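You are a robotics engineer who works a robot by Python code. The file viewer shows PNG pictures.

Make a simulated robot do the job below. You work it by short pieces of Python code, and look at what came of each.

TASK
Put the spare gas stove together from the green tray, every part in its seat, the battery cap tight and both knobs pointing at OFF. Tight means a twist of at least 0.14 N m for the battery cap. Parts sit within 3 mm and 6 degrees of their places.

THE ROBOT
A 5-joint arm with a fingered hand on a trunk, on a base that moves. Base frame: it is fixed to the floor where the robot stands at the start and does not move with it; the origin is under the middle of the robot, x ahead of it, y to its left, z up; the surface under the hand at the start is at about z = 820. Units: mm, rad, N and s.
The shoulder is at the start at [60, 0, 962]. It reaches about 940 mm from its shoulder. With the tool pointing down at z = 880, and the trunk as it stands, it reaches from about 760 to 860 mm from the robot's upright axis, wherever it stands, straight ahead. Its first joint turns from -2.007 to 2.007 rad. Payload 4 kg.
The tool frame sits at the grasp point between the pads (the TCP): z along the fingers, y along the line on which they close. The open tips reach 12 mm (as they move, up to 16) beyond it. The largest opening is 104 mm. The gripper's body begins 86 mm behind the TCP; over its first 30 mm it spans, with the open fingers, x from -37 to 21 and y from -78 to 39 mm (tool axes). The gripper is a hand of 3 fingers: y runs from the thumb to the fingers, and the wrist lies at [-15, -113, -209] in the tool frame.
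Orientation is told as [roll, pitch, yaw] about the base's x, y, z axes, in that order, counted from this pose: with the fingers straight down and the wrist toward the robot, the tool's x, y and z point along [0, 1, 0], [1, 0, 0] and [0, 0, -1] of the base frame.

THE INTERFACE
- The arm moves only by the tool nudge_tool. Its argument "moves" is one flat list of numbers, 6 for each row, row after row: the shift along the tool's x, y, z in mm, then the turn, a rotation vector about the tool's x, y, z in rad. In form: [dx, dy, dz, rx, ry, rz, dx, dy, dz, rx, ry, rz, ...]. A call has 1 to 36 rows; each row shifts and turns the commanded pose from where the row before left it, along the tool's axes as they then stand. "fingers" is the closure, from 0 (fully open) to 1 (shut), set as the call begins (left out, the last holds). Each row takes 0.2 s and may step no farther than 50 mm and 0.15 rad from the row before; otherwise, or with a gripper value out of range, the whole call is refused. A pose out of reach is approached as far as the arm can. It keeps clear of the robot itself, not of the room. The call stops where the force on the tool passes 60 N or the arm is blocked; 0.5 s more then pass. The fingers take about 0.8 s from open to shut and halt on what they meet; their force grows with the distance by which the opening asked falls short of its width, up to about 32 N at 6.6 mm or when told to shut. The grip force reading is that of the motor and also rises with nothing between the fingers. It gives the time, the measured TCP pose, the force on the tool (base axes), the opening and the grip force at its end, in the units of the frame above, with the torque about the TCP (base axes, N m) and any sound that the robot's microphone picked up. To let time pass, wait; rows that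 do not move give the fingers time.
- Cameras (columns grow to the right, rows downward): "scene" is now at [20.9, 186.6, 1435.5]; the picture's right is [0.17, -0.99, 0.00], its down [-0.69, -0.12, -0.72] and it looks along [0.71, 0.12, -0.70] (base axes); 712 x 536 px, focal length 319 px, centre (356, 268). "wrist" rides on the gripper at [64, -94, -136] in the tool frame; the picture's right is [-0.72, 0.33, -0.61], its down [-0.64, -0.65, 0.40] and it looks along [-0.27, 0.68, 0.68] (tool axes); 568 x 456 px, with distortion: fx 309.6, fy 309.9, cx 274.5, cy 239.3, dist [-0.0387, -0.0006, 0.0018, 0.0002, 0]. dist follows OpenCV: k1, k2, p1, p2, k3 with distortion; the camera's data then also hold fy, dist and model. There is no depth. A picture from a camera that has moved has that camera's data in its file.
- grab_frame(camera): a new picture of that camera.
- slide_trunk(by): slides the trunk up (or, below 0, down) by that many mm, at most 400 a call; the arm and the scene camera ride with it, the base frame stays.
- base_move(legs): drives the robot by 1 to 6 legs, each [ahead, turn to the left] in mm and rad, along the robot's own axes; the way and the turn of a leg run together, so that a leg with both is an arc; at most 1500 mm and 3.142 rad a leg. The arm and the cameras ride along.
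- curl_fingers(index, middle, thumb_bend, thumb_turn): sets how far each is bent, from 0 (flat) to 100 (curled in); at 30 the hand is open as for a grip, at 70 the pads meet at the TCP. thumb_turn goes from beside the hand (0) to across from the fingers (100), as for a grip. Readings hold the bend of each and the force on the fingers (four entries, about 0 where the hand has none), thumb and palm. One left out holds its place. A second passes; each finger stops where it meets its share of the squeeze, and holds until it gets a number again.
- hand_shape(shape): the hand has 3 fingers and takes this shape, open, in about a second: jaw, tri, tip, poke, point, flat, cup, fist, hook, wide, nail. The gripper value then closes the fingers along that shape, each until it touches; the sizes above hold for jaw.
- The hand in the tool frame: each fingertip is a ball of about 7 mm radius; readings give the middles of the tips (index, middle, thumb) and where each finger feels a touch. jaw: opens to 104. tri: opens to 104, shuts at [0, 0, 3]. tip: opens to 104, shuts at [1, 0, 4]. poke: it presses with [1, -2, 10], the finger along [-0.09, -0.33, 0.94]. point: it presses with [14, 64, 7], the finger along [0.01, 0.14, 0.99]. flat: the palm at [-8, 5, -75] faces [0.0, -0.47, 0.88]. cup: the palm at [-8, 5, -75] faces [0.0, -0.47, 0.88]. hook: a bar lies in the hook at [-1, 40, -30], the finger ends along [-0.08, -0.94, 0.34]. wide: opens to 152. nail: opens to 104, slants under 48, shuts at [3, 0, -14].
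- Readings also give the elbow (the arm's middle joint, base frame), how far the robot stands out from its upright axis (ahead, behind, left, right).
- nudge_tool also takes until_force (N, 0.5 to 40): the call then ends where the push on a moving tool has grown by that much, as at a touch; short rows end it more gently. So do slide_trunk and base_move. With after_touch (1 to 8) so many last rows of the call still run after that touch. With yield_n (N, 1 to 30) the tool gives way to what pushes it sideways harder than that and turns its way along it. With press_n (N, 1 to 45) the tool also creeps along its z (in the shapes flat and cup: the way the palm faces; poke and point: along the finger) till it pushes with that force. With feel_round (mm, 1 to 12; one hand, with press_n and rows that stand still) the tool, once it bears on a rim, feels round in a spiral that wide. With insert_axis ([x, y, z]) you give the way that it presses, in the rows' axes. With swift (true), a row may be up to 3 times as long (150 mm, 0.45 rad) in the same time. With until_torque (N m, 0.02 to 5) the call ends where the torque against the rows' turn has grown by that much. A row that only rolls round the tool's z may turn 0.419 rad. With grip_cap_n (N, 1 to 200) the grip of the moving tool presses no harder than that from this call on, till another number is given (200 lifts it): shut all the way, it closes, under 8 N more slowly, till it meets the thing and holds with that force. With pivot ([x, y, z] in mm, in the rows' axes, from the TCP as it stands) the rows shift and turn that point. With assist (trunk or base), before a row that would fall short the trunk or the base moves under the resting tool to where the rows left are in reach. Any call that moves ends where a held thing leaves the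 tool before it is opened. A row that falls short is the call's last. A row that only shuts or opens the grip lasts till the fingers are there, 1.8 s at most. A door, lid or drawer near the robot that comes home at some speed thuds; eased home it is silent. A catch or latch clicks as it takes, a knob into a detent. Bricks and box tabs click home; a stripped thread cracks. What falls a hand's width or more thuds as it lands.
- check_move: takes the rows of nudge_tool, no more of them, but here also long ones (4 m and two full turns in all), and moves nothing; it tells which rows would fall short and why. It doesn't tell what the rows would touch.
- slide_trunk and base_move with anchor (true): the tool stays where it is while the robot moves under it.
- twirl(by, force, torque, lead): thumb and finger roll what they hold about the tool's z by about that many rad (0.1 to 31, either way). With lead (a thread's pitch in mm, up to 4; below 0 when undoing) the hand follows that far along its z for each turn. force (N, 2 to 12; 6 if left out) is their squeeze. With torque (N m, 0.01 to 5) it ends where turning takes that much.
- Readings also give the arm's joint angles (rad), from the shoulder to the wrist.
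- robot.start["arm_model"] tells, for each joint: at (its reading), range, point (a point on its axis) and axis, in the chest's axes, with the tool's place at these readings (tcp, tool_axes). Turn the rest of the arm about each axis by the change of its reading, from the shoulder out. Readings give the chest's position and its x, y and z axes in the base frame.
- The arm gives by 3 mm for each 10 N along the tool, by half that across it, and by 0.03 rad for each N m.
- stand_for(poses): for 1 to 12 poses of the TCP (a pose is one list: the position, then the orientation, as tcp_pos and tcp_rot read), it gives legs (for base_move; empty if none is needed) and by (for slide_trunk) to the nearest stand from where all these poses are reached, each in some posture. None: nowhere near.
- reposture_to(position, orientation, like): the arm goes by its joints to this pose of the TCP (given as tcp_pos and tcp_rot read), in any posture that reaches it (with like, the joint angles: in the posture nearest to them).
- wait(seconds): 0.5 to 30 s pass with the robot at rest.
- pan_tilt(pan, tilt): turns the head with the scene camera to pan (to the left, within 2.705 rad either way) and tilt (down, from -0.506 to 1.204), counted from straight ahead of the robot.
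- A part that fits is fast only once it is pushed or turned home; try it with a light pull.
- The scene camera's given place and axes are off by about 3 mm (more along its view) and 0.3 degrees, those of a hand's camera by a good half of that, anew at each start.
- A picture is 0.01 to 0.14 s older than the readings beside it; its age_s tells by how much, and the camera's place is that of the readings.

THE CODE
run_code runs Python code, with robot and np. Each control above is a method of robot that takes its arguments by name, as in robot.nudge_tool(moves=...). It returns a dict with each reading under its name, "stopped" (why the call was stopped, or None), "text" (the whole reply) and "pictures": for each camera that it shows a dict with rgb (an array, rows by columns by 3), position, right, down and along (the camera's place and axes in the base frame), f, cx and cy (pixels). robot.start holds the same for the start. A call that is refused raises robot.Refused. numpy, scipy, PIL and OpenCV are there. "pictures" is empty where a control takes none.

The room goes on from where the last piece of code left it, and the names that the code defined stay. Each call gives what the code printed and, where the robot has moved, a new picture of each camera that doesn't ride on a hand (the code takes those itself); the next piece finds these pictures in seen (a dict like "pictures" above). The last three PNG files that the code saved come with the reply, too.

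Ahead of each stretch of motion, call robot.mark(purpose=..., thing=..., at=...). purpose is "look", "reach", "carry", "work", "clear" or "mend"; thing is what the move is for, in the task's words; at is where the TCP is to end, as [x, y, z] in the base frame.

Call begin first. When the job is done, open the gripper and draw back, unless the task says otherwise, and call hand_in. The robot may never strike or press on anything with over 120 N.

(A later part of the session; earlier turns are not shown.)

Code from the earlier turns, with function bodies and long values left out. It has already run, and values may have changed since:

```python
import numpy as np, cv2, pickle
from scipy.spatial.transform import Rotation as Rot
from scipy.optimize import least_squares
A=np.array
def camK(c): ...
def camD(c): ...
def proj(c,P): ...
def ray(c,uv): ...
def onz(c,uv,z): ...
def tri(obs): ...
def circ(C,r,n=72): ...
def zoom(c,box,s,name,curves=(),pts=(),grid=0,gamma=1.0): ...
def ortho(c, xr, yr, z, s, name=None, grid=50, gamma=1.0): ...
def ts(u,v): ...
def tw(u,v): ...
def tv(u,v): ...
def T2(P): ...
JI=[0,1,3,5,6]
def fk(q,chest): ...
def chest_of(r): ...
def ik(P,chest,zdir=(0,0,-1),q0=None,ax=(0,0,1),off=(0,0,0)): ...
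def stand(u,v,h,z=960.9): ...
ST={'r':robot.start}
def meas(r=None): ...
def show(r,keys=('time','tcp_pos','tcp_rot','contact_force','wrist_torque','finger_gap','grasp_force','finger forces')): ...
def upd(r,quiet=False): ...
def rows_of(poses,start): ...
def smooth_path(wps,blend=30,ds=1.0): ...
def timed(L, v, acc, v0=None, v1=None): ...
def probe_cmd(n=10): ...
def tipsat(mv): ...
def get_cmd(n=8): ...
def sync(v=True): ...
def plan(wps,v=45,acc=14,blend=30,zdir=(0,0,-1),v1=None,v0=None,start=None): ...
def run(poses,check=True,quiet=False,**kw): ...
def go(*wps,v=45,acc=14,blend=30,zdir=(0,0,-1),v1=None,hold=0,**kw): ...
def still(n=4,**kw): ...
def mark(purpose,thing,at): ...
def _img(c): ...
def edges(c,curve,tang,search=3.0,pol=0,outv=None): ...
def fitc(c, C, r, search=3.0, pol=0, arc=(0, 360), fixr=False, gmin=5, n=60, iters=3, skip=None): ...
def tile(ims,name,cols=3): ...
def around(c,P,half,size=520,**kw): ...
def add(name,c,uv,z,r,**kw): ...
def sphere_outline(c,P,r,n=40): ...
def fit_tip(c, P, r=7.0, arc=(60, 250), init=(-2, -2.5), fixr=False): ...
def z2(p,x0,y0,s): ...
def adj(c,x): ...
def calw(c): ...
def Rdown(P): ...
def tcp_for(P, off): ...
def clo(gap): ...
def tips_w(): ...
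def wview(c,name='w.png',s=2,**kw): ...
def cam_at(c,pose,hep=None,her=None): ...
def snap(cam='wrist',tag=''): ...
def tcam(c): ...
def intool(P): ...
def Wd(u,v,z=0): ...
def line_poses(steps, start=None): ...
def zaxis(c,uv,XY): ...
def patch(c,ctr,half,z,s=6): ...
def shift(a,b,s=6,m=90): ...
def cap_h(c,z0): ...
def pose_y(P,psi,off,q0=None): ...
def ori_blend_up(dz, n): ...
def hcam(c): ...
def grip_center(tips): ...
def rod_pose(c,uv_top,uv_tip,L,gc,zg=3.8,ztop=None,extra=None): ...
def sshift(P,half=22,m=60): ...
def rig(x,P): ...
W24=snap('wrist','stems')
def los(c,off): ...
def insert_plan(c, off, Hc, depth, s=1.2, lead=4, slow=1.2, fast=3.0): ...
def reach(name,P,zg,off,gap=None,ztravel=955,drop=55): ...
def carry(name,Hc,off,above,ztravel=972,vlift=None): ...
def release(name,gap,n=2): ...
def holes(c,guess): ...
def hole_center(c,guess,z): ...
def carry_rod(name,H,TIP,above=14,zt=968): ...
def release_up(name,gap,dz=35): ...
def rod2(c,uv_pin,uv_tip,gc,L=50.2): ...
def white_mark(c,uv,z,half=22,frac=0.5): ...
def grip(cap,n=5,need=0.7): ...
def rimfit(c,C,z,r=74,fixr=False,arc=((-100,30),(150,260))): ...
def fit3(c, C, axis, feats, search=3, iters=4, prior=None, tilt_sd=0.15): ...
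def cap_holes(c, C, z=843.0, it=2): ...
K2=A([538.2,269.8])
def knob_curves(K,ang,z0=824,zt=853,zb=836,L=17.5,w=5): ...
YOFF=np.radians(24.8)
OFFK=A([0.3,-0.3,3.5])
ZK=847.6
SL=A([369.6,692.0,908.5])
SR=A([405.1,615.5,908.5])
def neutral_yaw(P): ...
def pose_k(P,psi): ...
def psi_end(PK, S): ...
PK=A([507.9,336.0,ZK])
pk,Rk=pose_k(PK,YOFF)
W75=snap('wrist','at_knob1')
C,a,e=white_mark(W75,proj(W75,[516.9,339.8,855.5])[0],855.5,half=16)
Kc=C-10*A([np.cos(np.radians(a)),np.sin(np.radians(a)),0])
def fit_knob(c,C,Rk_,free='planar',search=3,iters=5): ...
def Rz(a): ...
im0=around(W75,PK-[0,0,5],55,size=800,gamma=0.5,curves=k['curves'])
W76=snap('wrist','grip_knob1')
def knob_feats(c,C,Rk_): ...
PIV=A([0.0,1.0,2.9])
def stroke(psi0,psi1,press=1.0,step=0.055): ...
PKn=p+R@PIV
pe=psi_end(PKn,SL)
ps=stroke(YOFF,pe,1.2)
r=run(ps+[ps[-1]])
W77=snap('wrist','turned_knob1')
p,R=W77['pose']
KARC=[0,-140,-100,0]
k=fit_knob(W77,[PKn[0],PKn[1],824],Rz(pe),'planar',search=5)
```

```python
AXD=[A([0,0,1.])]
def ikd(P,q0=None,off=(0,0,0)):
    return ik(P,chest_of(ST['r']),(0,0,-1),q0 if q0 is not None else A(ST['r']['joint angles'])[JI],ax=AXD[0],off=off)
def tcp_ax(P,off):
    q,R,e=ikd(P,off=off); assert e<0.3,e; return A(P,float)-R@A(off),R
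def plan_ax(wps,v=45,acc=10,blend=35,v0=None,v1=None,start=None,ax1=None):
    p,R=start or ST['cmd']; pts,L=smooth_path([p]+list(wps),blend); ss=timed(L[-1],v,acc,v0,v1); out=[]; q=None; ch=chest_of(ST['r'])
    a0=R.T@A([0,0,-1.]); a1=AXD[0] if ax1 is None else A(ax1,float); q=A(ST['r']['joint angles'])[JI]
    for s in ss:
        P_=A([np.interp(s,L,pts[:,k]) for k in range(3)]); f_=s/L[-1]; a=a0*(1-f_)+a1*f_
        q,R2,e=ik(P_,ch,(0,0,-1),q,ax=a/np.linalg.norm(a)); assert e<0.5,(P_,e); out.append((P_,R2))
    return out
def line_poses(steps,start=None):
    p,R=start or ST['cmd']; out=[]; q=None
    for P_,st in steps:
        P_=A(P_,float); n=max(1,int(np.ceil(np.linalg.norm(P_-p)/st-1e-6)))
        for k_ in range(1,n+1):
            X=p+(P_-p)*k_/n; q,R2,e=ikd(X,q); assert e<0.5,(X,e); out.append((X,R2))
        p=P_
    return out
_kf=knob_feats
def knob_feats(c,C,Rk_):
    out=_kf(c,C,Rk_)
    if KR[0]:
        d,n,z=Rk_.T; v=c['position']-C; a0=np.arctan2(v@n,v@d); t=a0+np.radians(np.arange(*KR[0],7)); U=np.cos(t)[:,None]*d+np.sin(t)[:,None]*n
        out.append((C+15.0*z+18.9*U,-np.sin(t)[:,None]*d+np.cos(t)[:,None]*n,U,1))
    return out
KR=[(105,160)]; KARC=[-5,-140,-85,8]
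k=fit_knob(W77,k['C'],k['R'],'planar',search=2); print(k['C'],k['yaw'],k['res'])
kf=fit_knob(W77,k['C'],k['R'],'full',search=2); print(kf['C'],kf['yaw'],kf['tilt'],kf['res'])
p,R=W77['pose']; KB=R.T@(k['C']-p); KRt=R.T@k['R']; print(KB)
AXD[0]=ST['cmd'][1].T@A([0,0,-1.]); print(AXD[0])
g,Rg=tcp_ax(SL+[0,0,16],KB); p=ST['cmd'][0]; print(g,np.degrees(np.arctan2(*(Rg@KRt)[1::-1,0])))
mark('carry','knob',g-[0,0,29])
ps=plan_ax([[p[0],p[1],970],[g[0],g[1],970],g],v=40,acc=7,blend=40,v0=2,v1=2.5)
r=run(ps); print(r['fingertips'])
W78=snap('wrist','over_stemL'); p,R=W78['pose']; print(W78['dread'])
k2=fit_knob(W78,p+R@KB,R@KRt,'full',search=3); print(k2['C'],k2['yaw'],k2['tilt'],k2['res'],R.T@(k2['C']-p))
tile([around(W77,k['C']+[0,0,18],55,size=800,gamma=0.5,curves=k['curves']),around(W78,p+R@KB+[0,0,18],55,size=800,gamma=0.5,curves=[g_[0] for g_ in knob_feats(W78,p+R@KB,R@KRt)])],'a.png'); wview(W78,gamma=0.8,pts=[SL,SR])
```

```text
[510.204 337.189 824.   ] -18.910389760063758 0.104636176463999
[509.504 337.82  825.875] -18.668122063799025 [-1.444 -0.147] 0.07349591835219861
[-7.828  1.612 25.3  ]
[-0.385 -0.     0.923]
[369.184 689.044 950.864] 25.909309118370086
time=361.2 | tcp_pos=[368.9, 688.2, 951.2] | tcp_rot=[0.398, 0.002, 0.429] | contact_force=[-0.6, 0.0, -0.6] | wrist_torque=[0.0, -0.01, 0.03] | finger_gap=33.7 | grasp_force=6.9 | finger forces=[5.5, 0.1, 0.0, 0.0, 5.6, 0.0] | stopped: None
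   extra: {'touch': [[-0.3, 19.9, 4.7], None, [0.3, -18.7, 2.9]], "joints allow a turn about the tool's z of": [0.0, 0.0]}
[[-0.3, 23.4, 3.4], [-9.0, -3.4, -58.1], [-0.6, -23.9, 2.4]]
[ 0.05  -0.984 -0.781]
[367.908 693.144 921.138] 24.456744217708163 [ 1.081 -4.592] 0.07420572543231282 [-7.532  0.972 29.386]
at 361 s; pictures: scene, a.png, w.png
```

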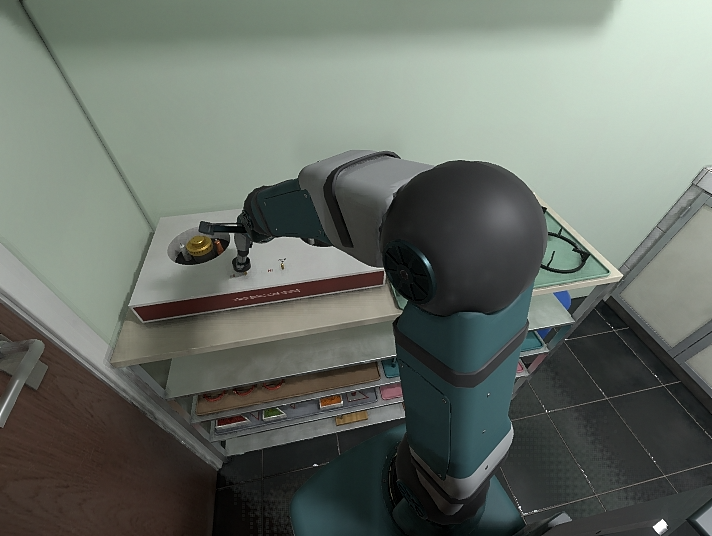

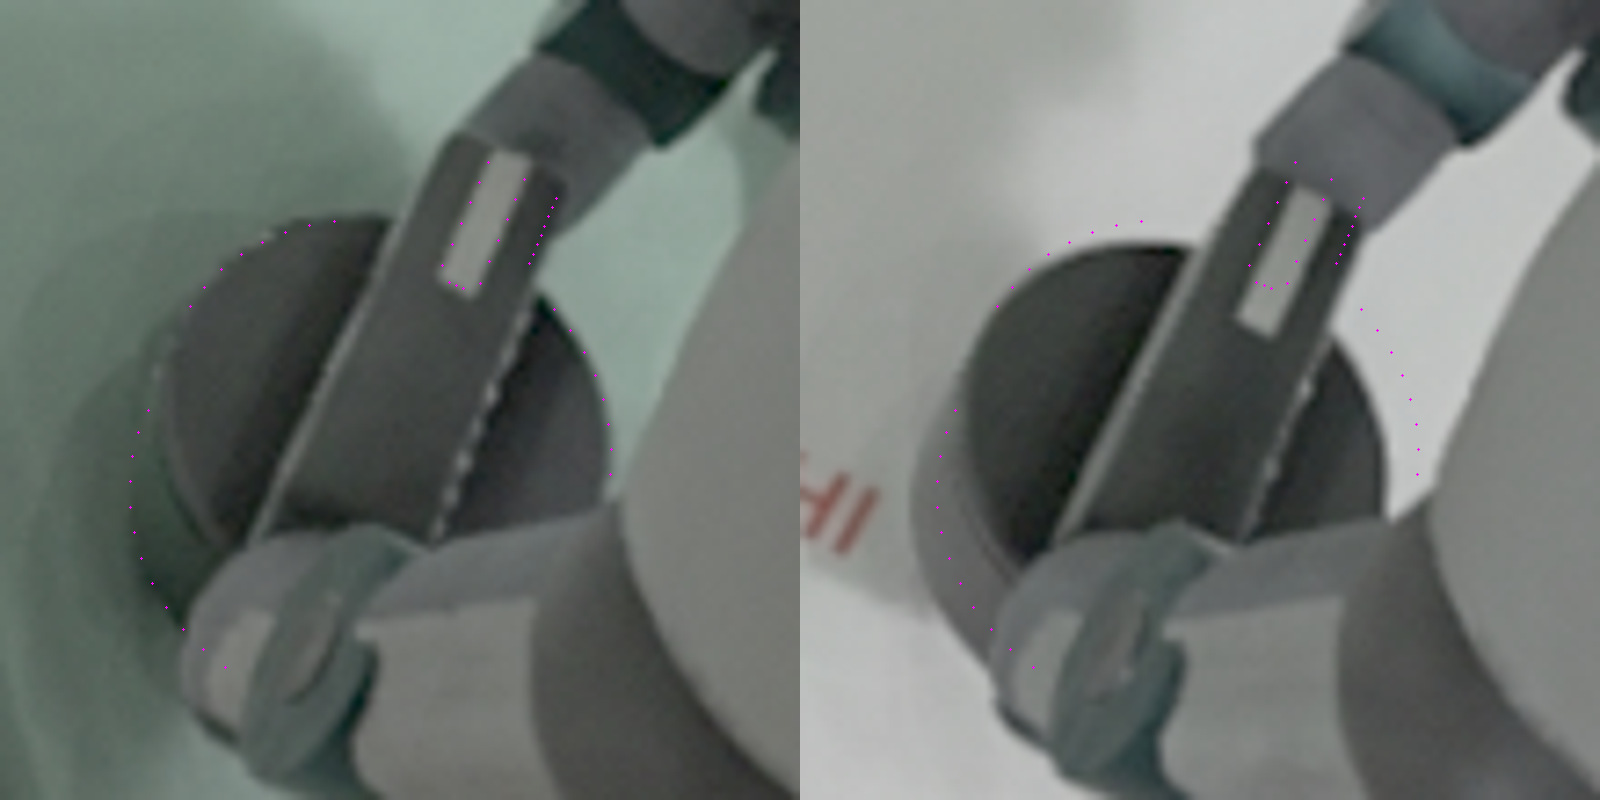

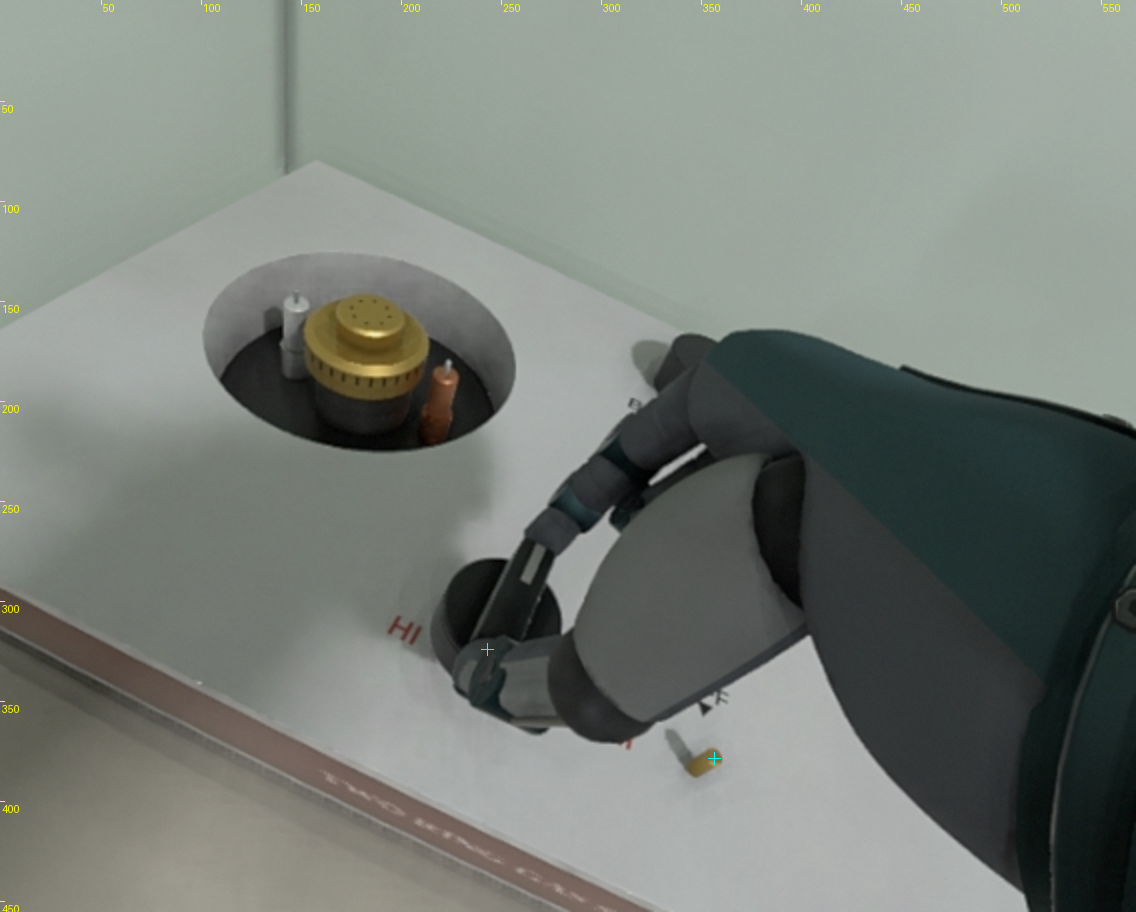

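```python
W79=snap('wrist')
k3=fit_knob(W79,k2['C'],k2['R'],'full',search=2)
p,R=W79['pose']
print(k3['C'],k3['yaw'],k3['tilt'],k3['res'],R.T@(k3['C']-p),W79['dread'])
cur=k3['curves']+[circ([SL[0],SL[1],908.5],3),circ([SR[0],SR[1],908.5],3),circ([SL[0],SL[1],895],19),circ([SR[0],SR[1],895],3)]
wview(W79,'w.png',2,curves=cur)
a=around(W79,k3['C']+[0,0,5],70,size=800,curves=cur); b=around(W79,k3['C']+[0,0,5],70,size=800)
tile([a,b],'t.png',2)
print(ST['r']['text'])
```

```text
[368.034 693.214 921.021] 24.668079157938802 [ 0.647 -4.808] 0.049327941338369506 [-7.566  1.116 29.498] [ 0.05  -0.984 -0.781]
time: 361.2
tcp_pos: [368.9, 688.2, 951.2]
tcp_rot: [0.398, 0.002, 0.429]
contact_force: [-0.6, 0.0, -0.6]
wrist_torque: [0.0, -0.01, 0.03]
finger_gap: 33.7
grasp_force: 6.9
shape: tip
bend: [56.0, 100.0, 58.0, 100.0]
finger forces: [5.5, 0.1, 0.0, 0.0, 5.6, 0.0]
fingertips: [[-0.3, 23.4, 3.4], [-9.0, -3.4, -58.1], [-0.6, -23.9, 2.4]]
touch: [[-0.3, 19.9, 4.7], -, [0.3, -18.7, 2.9]]
joint angles: [-0.253, 0.099, 0.0, 2.035, 0.0, 0.267, 0.609]
elbow: [108.3, 300.2, 1297.6]
joints allow a turn about the tool's z of: [0.0, 0.0]
trunk travel left (down, up): [-475.0, 515.0]
robot x, y, heading: [15.3, 212.2, 0.648]
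stands out: [617.0, 286.0, 326.0, 326.0]
chest position: [15.4, 212.7, 962.0]
chest axes: [[0.7961, 0.6052, 0.0], [-0.6052, 0.7961, -0.0001], [0.0, 0.0001, 1.0]]
head pan, tilt: [-0.419, 0.799]
at 361 s; pictures: w.png, t.png
```

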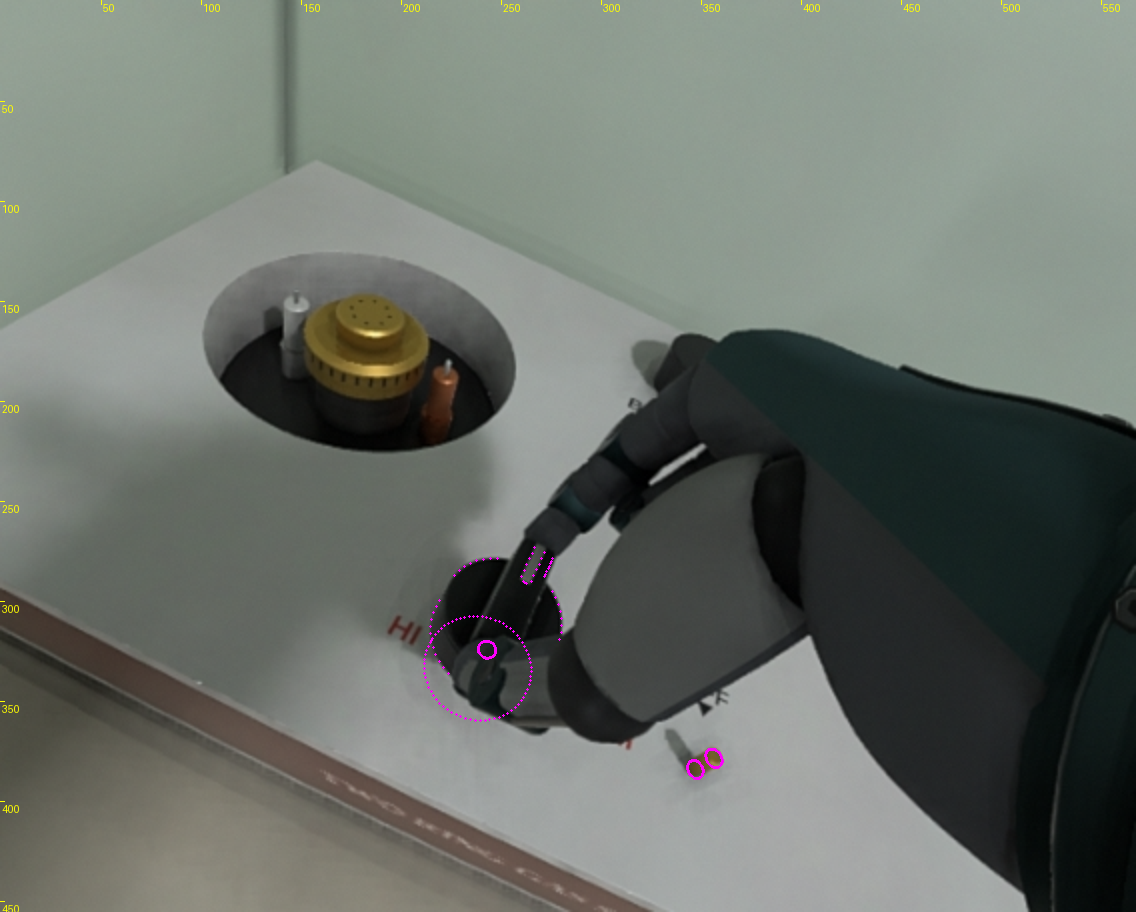

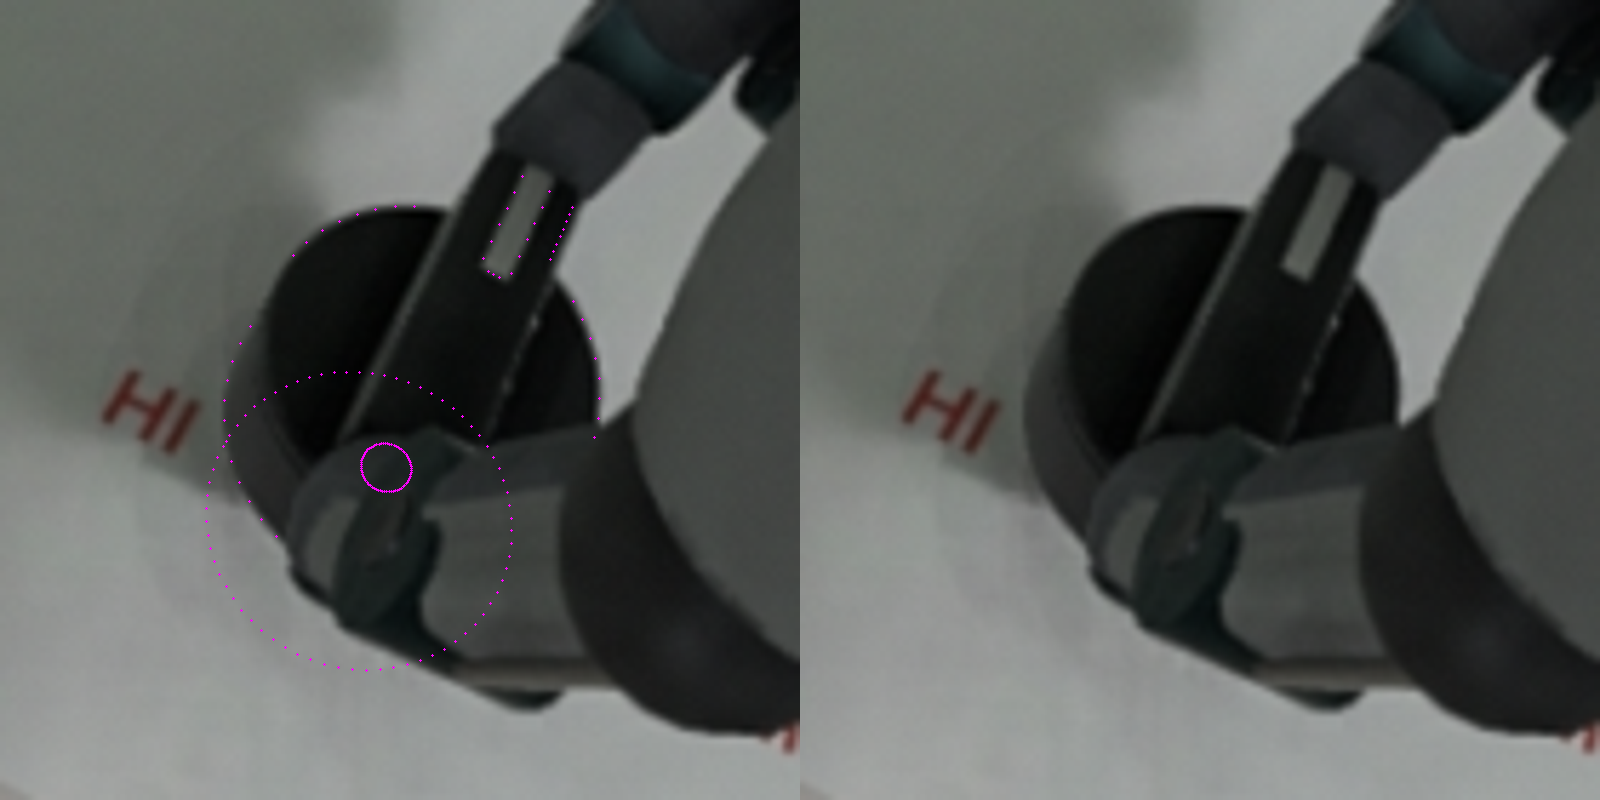

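```python
ims=[]
for c in (W24,W79):
    ims.append(ortho(c,(320,450),(580,760),895.05,5))
tile(ims,'t.png',2)
# lettering shifts
def hi_pos(c,ctr,half=11,z=895.05):
    s=8; I=np.array(ortho(c,(ctr[0]-half,ctr[0]+half),(ctr[1]-half,ctr[1]+half),z,s,grid=0)).astype(float)
    red=I[...,0]-I[...,1]; w=np.clip(red-np.median(red)-8,0,None)
    Y,X=np.mgrid[:I.shape[0],:I.shape[1]]
    return A([ctr[0]+half-((w*Y).sum()/w.sum()+0.5)/s, ctr[1]+half-((w*X).sum()/w.sum()+0.5)/s])
h79=onz(W79,[[202,314]],895.05)[0]; print(h79)
for c in (W24,W79): print(hi_pos(c,h79))
print(SL,SR)
```

```text
357.59983537950524
Traceback (most recent call last):
  File "code106", line 12, in <module>
    for c in (W24,W79): print(hi_pos(c,h79))
                              ~~~~~~^^^^^^^
  File "code106", line 7, in hi_pos
    s=8; I=np.array(ortho(c,(ctr[0]-half,ctr[0]+half),(ctr[1]-half,ctr[1]+half),z,s,grid=0)).astype(float)
                             ~~~^^^
IndexError: invalid index to scalar variable.
at 361 s; pictures: t.png
```

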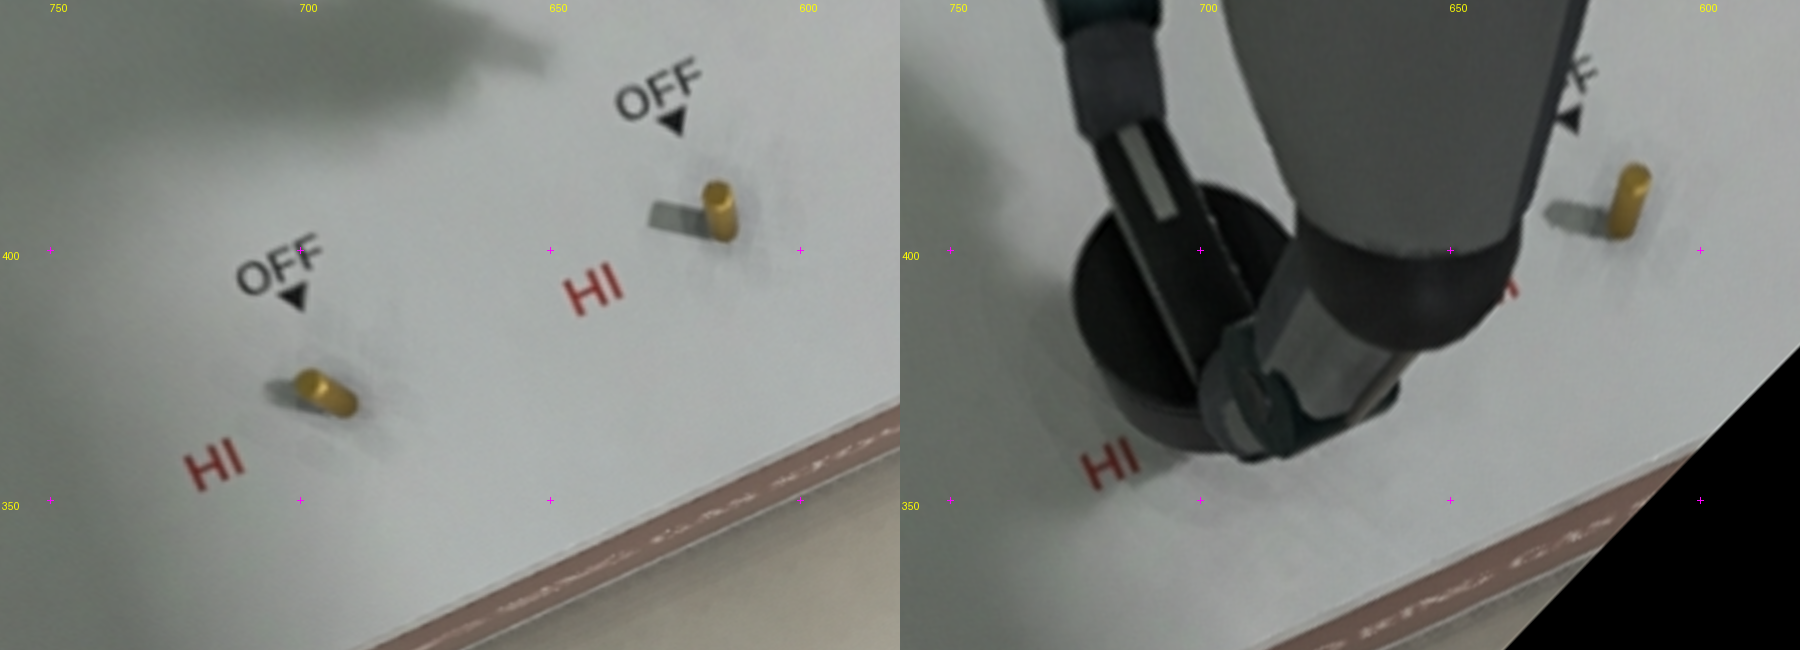

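```python
h79=onz(W79,[202,314],895.05); print(h79)
hs=[hi_pos(c,h79) for c in (W24,W79)]; print(hs, hs[1]-hs[0])
ims=[]
for c in (W24,):
    for S_ in (SL,SR):
        ims.append(around(c,[S_[0],S_[1],901],14,size=500,curves=[circ([S_[0],S_[1],908.5],3),circ([S_[0],S_[1],895.05],3)]))
ims.append(around(W79,[SR[0],SR[1],901],14,size=500,curves=[circ([SR[0],SR[1],908.5],3),circ([SR[0],SR[1],895.05],3)]))
ims.append(around(W24,[SL[0],SL[1],901],14,size=500));ims.append(around(W24,[SR[0],SR[1],901],14,size=500));ims.append(around(W79,[SR[0],SR[1],901],14,size=500))
tile(ims,'t.png',3)
```

```text
[357.6  718.41 895.05]
[array([357.086, 717.153]), array([357.138, 718.184])] [0.052 1.03 ]
at 361 s; pictures: t.png
```

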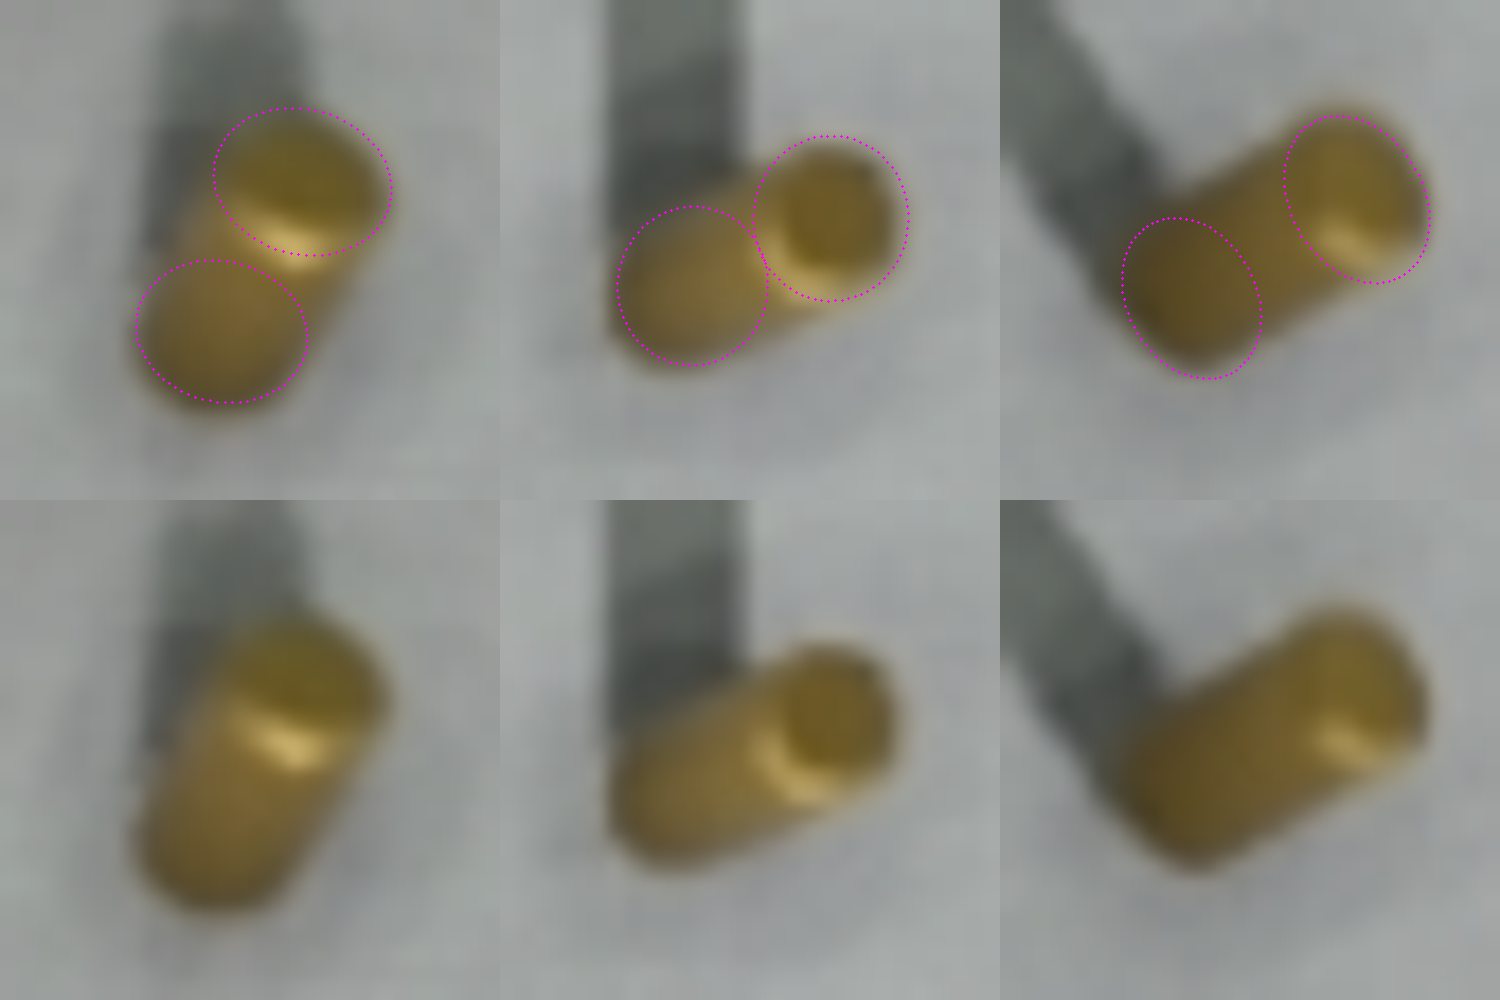

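```python
p,R=W79['pose']; KB=R.T@(k3['C']-p); KRt=R.T@k3['R']
old=AXD[0].copy(); AXD[0]=-KRt[:,2]
SL79=A([369.55,692.7,908.5]); dp=p-ST['cmd'][0]; print(dp)
G,Rg=tcp_ax(SL79+[0,0,3.5]-dp,KB); Rk=Rg@KRt; print(old,AXD[0],G,np.degrees(np.arctan2(Rk[1,0],Rk[0,0])),Rk[:,2])
```

```text
[-0.315 -0.257  0.296]
[-0.385 -0.     0.923] [-0.309  0.026  0.951] [370.501 691.118 942.115] 29.150590995524492 [-0. -0.  1.]
at 361 s; pictures: none, as the robot has not moved
```

```python
a=0.55*AXD[0]+0.45*old; AXD[0]=a/np.linalg.norm(a); AX_OLD=old.copy()
l=los(W79,KB); print(l)
G,Rg=tcp_ax(SL79+[0,0,3.0]-dp,KB); Rk=Rg@KRt; print(G,np.degrees(np.arctan2(Rk[1,0],Rk[0,0])),np.degrees(Rk[:2,2]))
mark('carry','left knob',G-[0,0,16])
ps=plan_ax([G],v=4,acc=2); print(len(ps))
r=run(ps)
W80=snap('wrist'); p,R=W80['pose']
k4=fit_knob(W80,p+R@KB,R@KRt,'full',search=2)
print(k4['C'],k4['yaw'],k4['tilt'],k4['res'],R.T@(k4['C']-p),W80['dread'])
print(hi_pos(W80,h79)-hs[0])
cur=k4['curves']+[circ([SR[0],SR[1],908.5],3),circ([SR[0],SR[1],895],3)]
tile([around(W80,k4['C']+[0,0,5],70,size=800,curves=cur),around(W80,[SR[0],SR[1],901],14,size=800,curves=cur)],'t.png',2)
```

```text
[ 0.491  0.217 -1.   ]
[370.619 689.949 941.519] 26.98381260252432 [ 0.353 -2.162]
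4
time=362.4 | tcp_pos=[369.7, 690.4, 942.1] | tcp_rot=[0.354, 0.012, 0.468] | contact_force=[-0.9, 0.7, 0.0] | wrist_torque=[-0.03, 0.02, -0.02] | finger_gap=33.7 | grasp_force=7.1 | finger forces=[5.6, 0.0, 0.0, 0.0, 5.6, 0.0] | stopped: None
   extra: {'touch': [[0.5, 20.1, 4.1], None, [-0.8, -17.1, 2.8]], "joints allow a turn about the tool's z of": [0.0, 0.0]}
[369.256 692.94  911.976] 27.390942179519396 [ 0.719 -2.459] 0.0725860888256453 [-7.368  0.92  29.275] [ 0.664 -0.982 -1.036]
[0.075 0.787]
at 362 s; pictures: scene, t.png
```

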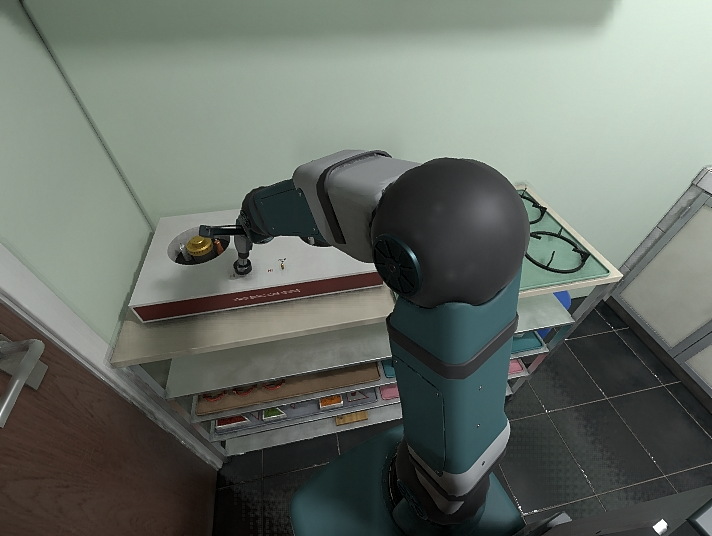

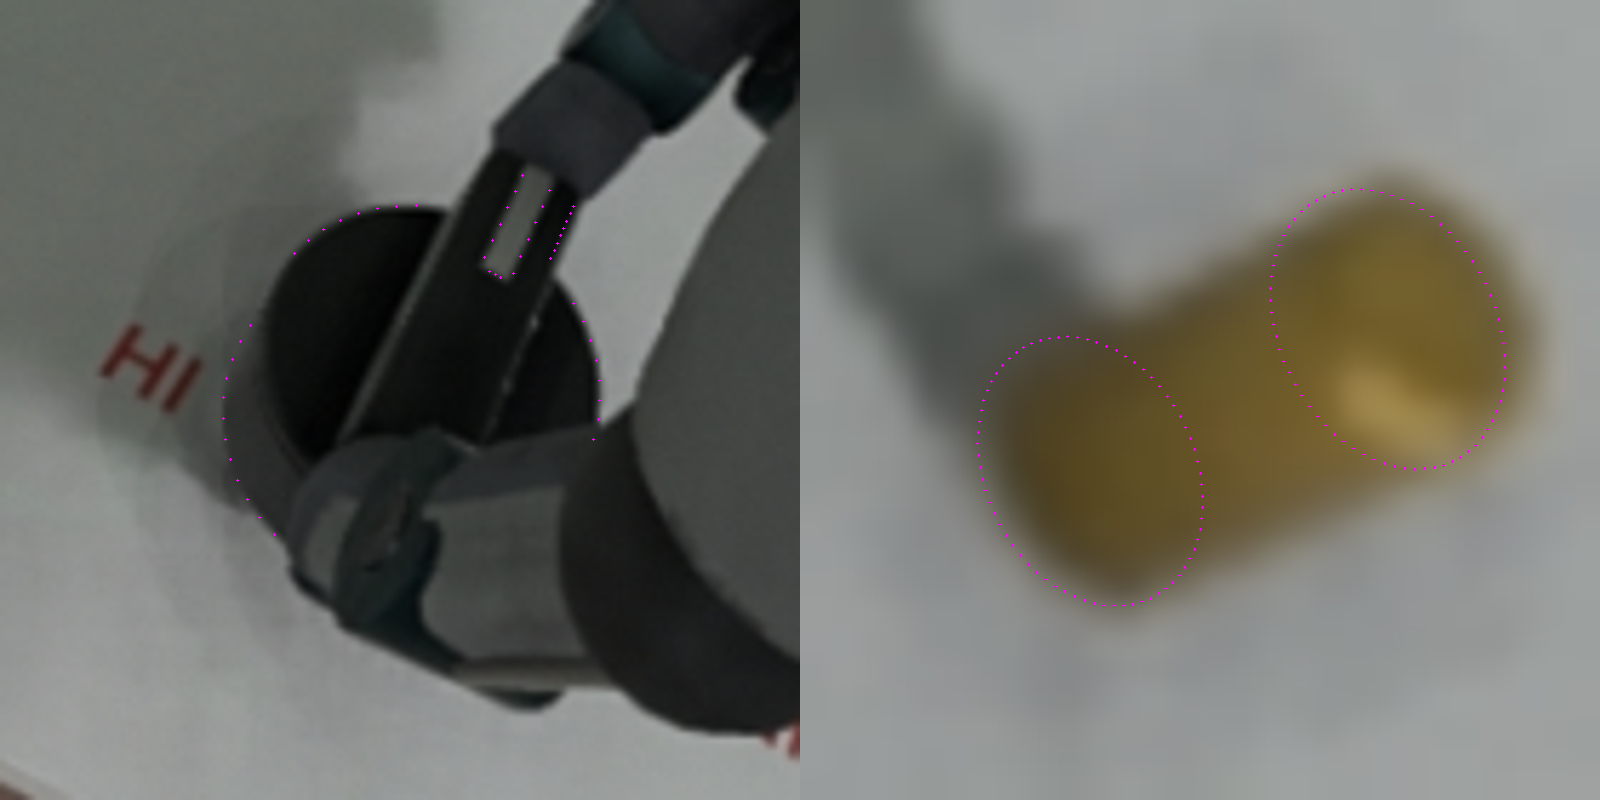

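```python
KB=R.T@(k4['C']-p); KRt=R.T@k4['R']
G,ps=insert_plan(W80,KB,A([369.55,692.55,908.5]),13.5,s=1.0,lead=2.5,slow=1.0,fast=2.0)
print(G,len(ps))
r=run(ps,until_force=3.0)
print(r['text'][-300:])
W81=snap('wrist'); p,R=W81['pose']
k5=fit_knob(W81,p+R@KB,R@KRt,'full',search=3)
print(k5['C'],k5['yaw'],k5['tilt'],k5['res'],R.T@(k5['C']-p),W81['dread'],ST['cmd'][0])
cur=k5['curves']
tile([around(W81,k5['C']+[0,0,5],70,size=800,curves=cur),around(W81,k5['C']+[0,0,5],70,size=800)],'t.png',2)
```

```text
[370.913 689.559 938.044] 19
time=366.4 | tcp_pos=[370.0, 688.4, 926.8] | tcp_rot=[0.354, 0.012, 0.468] | contact_force=[-1.0, 0.0, 2.1] | wrist_torque=[0.01, -0.05, -0.02] | finger_gap=33.8 | grasp_force=6.6 | finger forces=[5.4, 0.0, 0.0, 0.0, 6.1, 0.0] | stopped: stopped in row 17: the force on the tool changed by as much as was asked; the commanded pose now lies on the row's line, as far along as the tool got
   extra: {'touch': [[-0.3, 18.9, 4.3], None, [0.7, -19.5, 3.8]], "joints allow a turn about the tool's z of": [0.0, 0.0], 'heard': 'snap', 'stopped in row 17': "the force on the tool changed by as much as was asked; the commanded pose now lies on the row's line, as far along as the tool got"}
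   aim [370.68 689.13 926.71] [0.35  0.014 0.468]  meas-aim [-0.68 -0.73  0.09]  aim-tracked [-0.24 -0.43  5.16]
[15.2, 212.6, 962.0]
chest axes: [[0.796, 0.6053, 0.0002], [-0.6053, 0.796, -0.0001], [-0.0003, 0.0, 1.0]]
head pan, tilt: [-0.419, 0.799]
heard: snap
stopped in row 17: the force on the tool changed by as much as was asked; the commanded pose now lies on the row's line, as far along as the tool got
[369.877 691.217 897.461] 27.20228459803182 [-1.571 -0.565] 0.05426185091367465 [-8.042  0.48  28.256] [ 0.135  0.284 -0.095] [370.676 689.126 926.708]
at 366 s; pictures: scene, t.png
```

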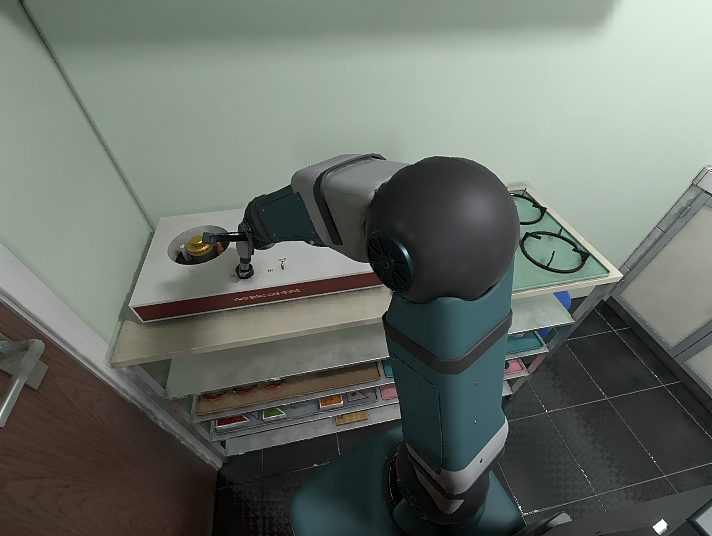

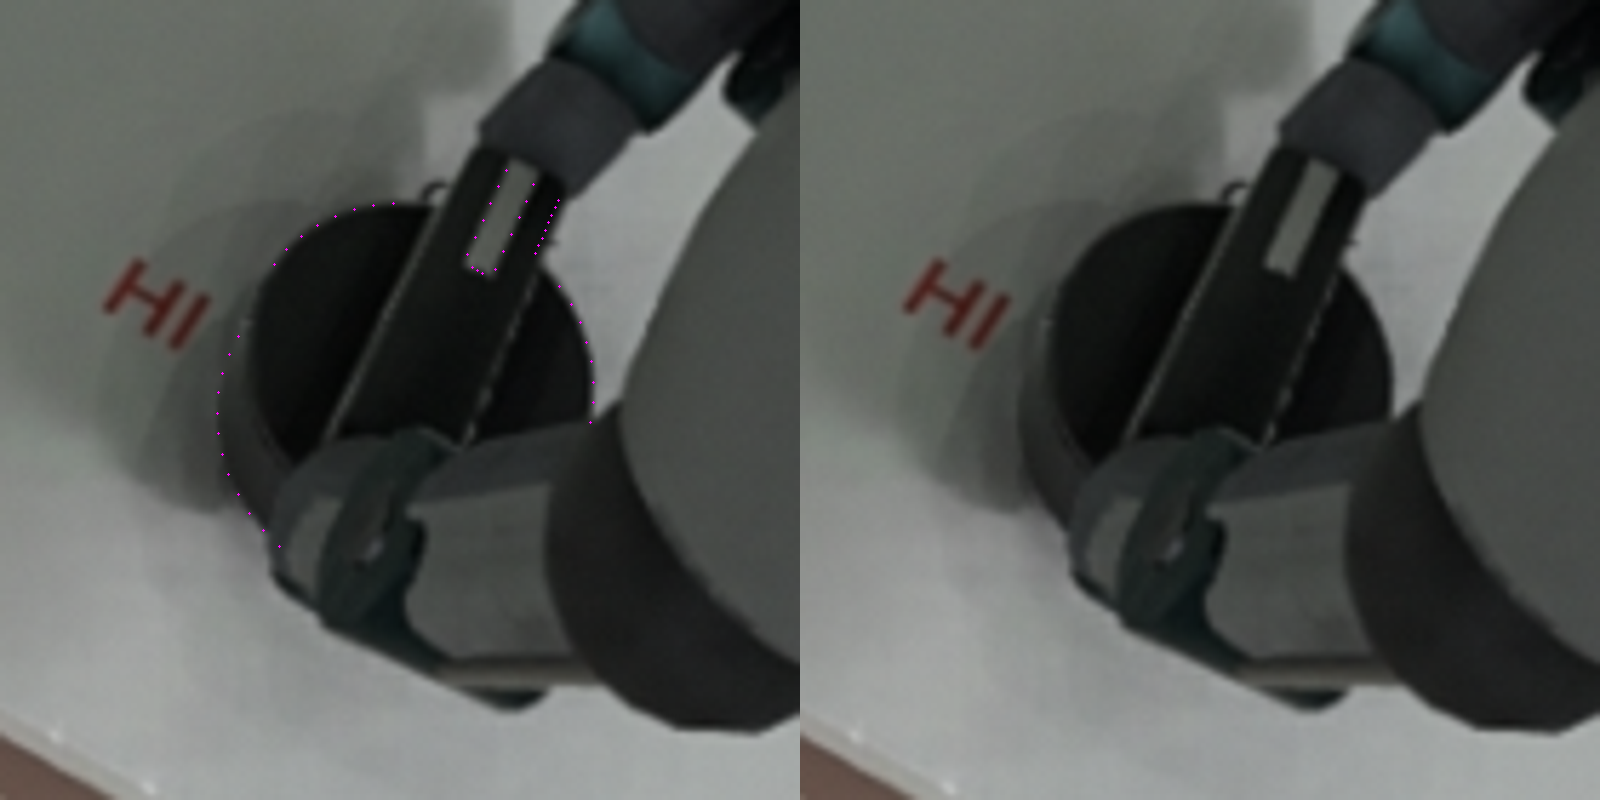

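```python
p0,R0=ST['cmd']; PV=A([-0.4,0,3.3]); Pp=p0+R0@PV; a0=AXD[0].copy(); ps=[]
for f_ in (0.3,0.7,1.0):
    a=a0*(1-f_)+AX_OLD*f_; AXD[0]=a/np.linalg.norm(a); ps.append(tcp_ax(Pp-[0,0,1.5*f_],PV))
mark('work','left knob',ps[-1][0])
r=run(ps+[ps[-1]]*2)
W82=snap('wrist'); p,R=W82['pose']
k6=fit_knob(W82,k5['C'],k5['R'],'full',search=3)
print(k6['C'],k6['yaw'],k6['tilt'],k6['res'],R.T@(k6['C']-p),W82['dread'],ST['cmd'][0]); print(hi_pos(W82,h79)-hs[0])
cur=k6['curves']
tile([around(W82,k6['C']+[0,0,5],70,size=800,curves=cur),around(W82,k6['C']+[0,0,5],70,size=800)],'t.png',2)
```

```text
time=367.4 | tcp_pos=[369.7, 687.1, 926.1] | tcp_rot=[0.396, -0.006, 0.429] | contact_force=[-0.7, 0.5, 4.2] | wrist_torque=[-0.03, -0.02, 0.05] | finger_gap=34.8 | grasp_force=7.7 | finger forces=[6.3, 0.0, 0.0, 0.1, 6.7, 0.1] | stopped: None
   extra: {'mean force': [-1.09, 1.13, 4.85], 'touch': [[0.1, 18.4, 3.8], None, [0.4, -19.1, 2.5]], "joints allow a turn about the tool's z of": [0.0, 0.0]}
[369.568 691.359 897.423] 26.587058132525105 [-1.625 -0.493] 0.0641475318403866 [-8.911  0.301 27.377] [ 1.585 -0.898 -1.903] [370.67  688.961 925.171]
[0.085 0.367]
at 367 s; pictures: scene, t.png
```

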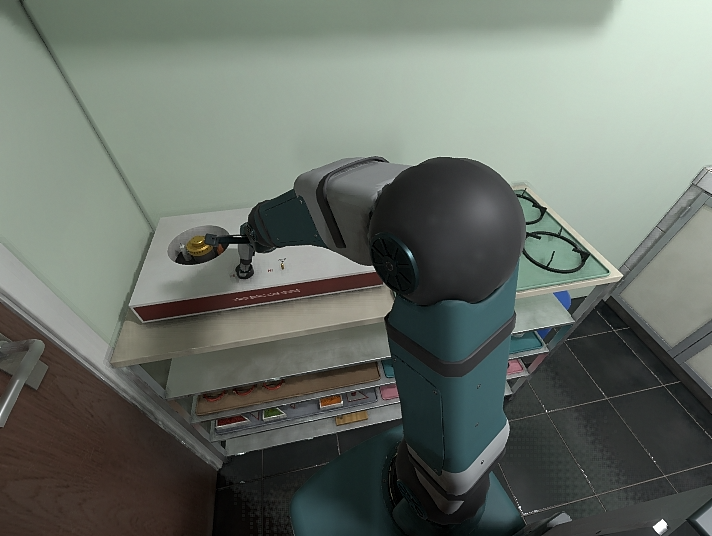

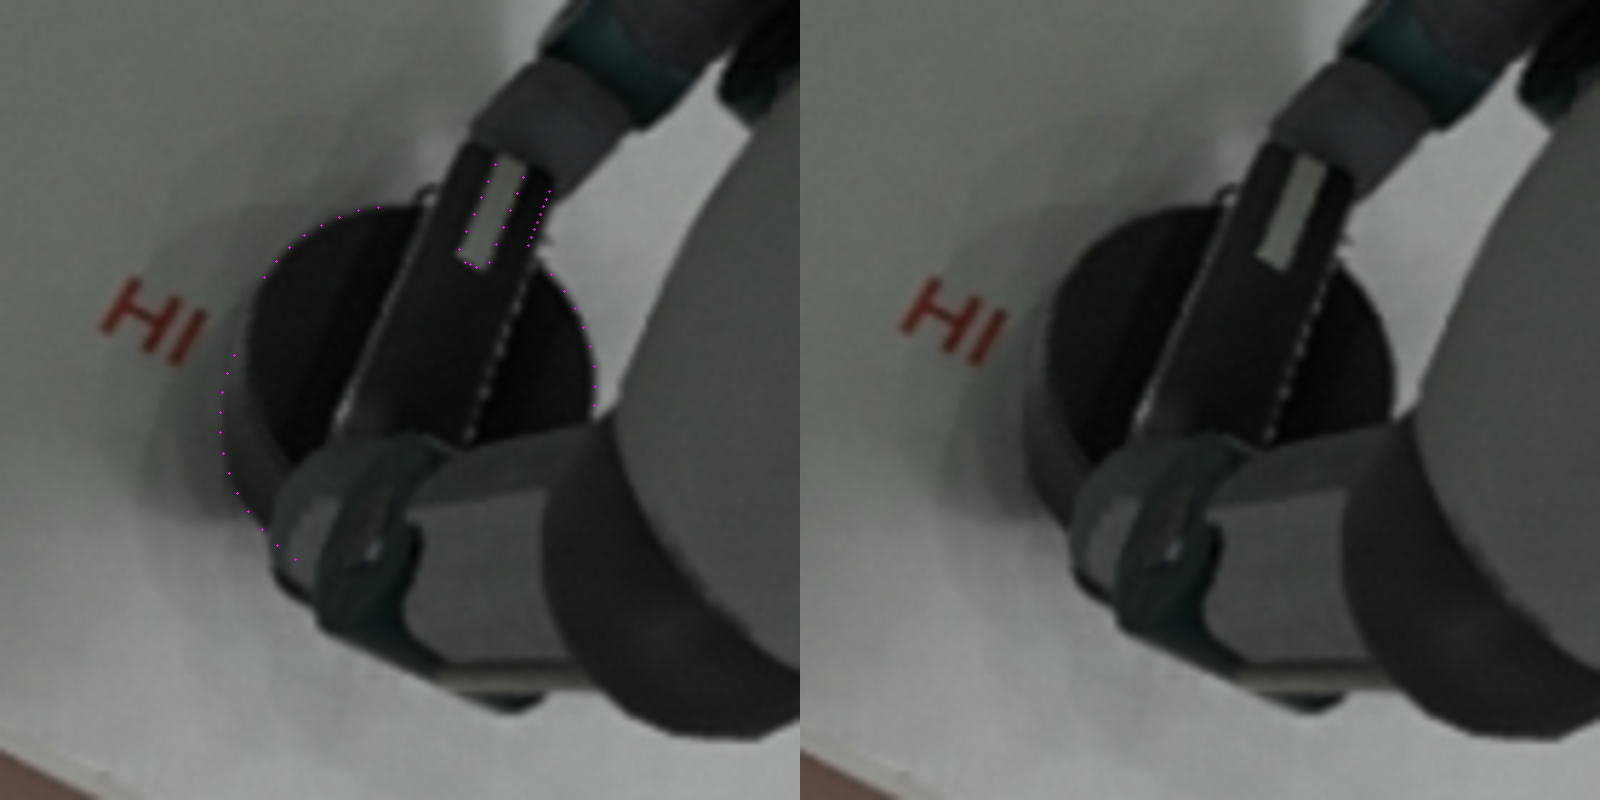

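```python
print(OFFK,PIV,ZK,K2,np.degrees(YOFF))
PK=A([K2[0],K2[1],ZK]); pk,Rk2=pose_k(PK,YOFF); print(pk,Rk2, np.degrees(psi_end(PK,SR)))
```

```text
[ 0.3 -0.3  3.5] [0.  1.  2.9] 847.6 [538.2 269.8] 24.8
[538.15  270.623 851.028] [[-0.4    0.908  0.126]
 [ 0.866  0.419 -0.273]
 [-0.301 -0.    -0.954]] -19.825668901353612
at 367 s; pictures: none, as the robot has not moved
```

```python
p0=ST['cmd'][0]; AXP=Rk2.T@A([0,0,-1.])
mark('clear','left knob',p0+[0,0,30])
r=run([ST['cmd']]*2+plan_ax([p0+[0,0,24]],v=14,acc=7,v1=12),fingers=clo(46),quiet=True)
print(r['finger forces'],r['contact_force'])
mark('reach','right knob',pk)
hov=pk+[0,0,22]
ps=plan_ax([[p0[0],p0[1],975],[hov[0],hov[1],955],hov],v=46,acc=11,blend=45,v1=3,ax1=AXP); print(len(ps))
r=run(ps); AXD[0]=AXP
W83=snap('wrist')
KARC[:]=[60,-125,-95,0]; KR[0]=None
k7=fit_knob(W83,[K2[0],K2[1],824.0],Rot.from_euler('z',24.5,degrees=True).as_matrix(),'planar',search=4)
print(k7['C'],k7['yaw'],k7['res'],W83['dread'])
wview(W83,'w.png',2)
tile([around(W83,k7['C']+[0,0,15],50,size=700,curves=k7['curves']),around(W83,k7['C']+[0,0,15],50,size=700)],'t.png',2)
```

```text
[0.1, 0.0, 0.1, 0.0, 0.1, 0.0] [0.0, 1.2, -0.2]
16
time=373.8 | tcp_pos=[538.3, 270.4, 872.8] | tcp_rot=[-0.305, 0.002, 0.433] | contact_force=[0.2, -0.3, -0.6] | wrist_torque=[-0.01, -0.03, 0.02] | finger_gap=45.0 | grasp_force=0.1 | finger forces=[0.0, 0.0, 0.1, 0.1, 0.0, 0.0] | stopped: None
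   extra: {"joints allow a turn about the tool's z of": [0.0, 0.0]}
[538.497 270.451 824.   ] 24.95542421176588 0.10399503130422602 [-0.171  0.542  0.099]
at 374 s; pictures: scene, w.png, t.png
```

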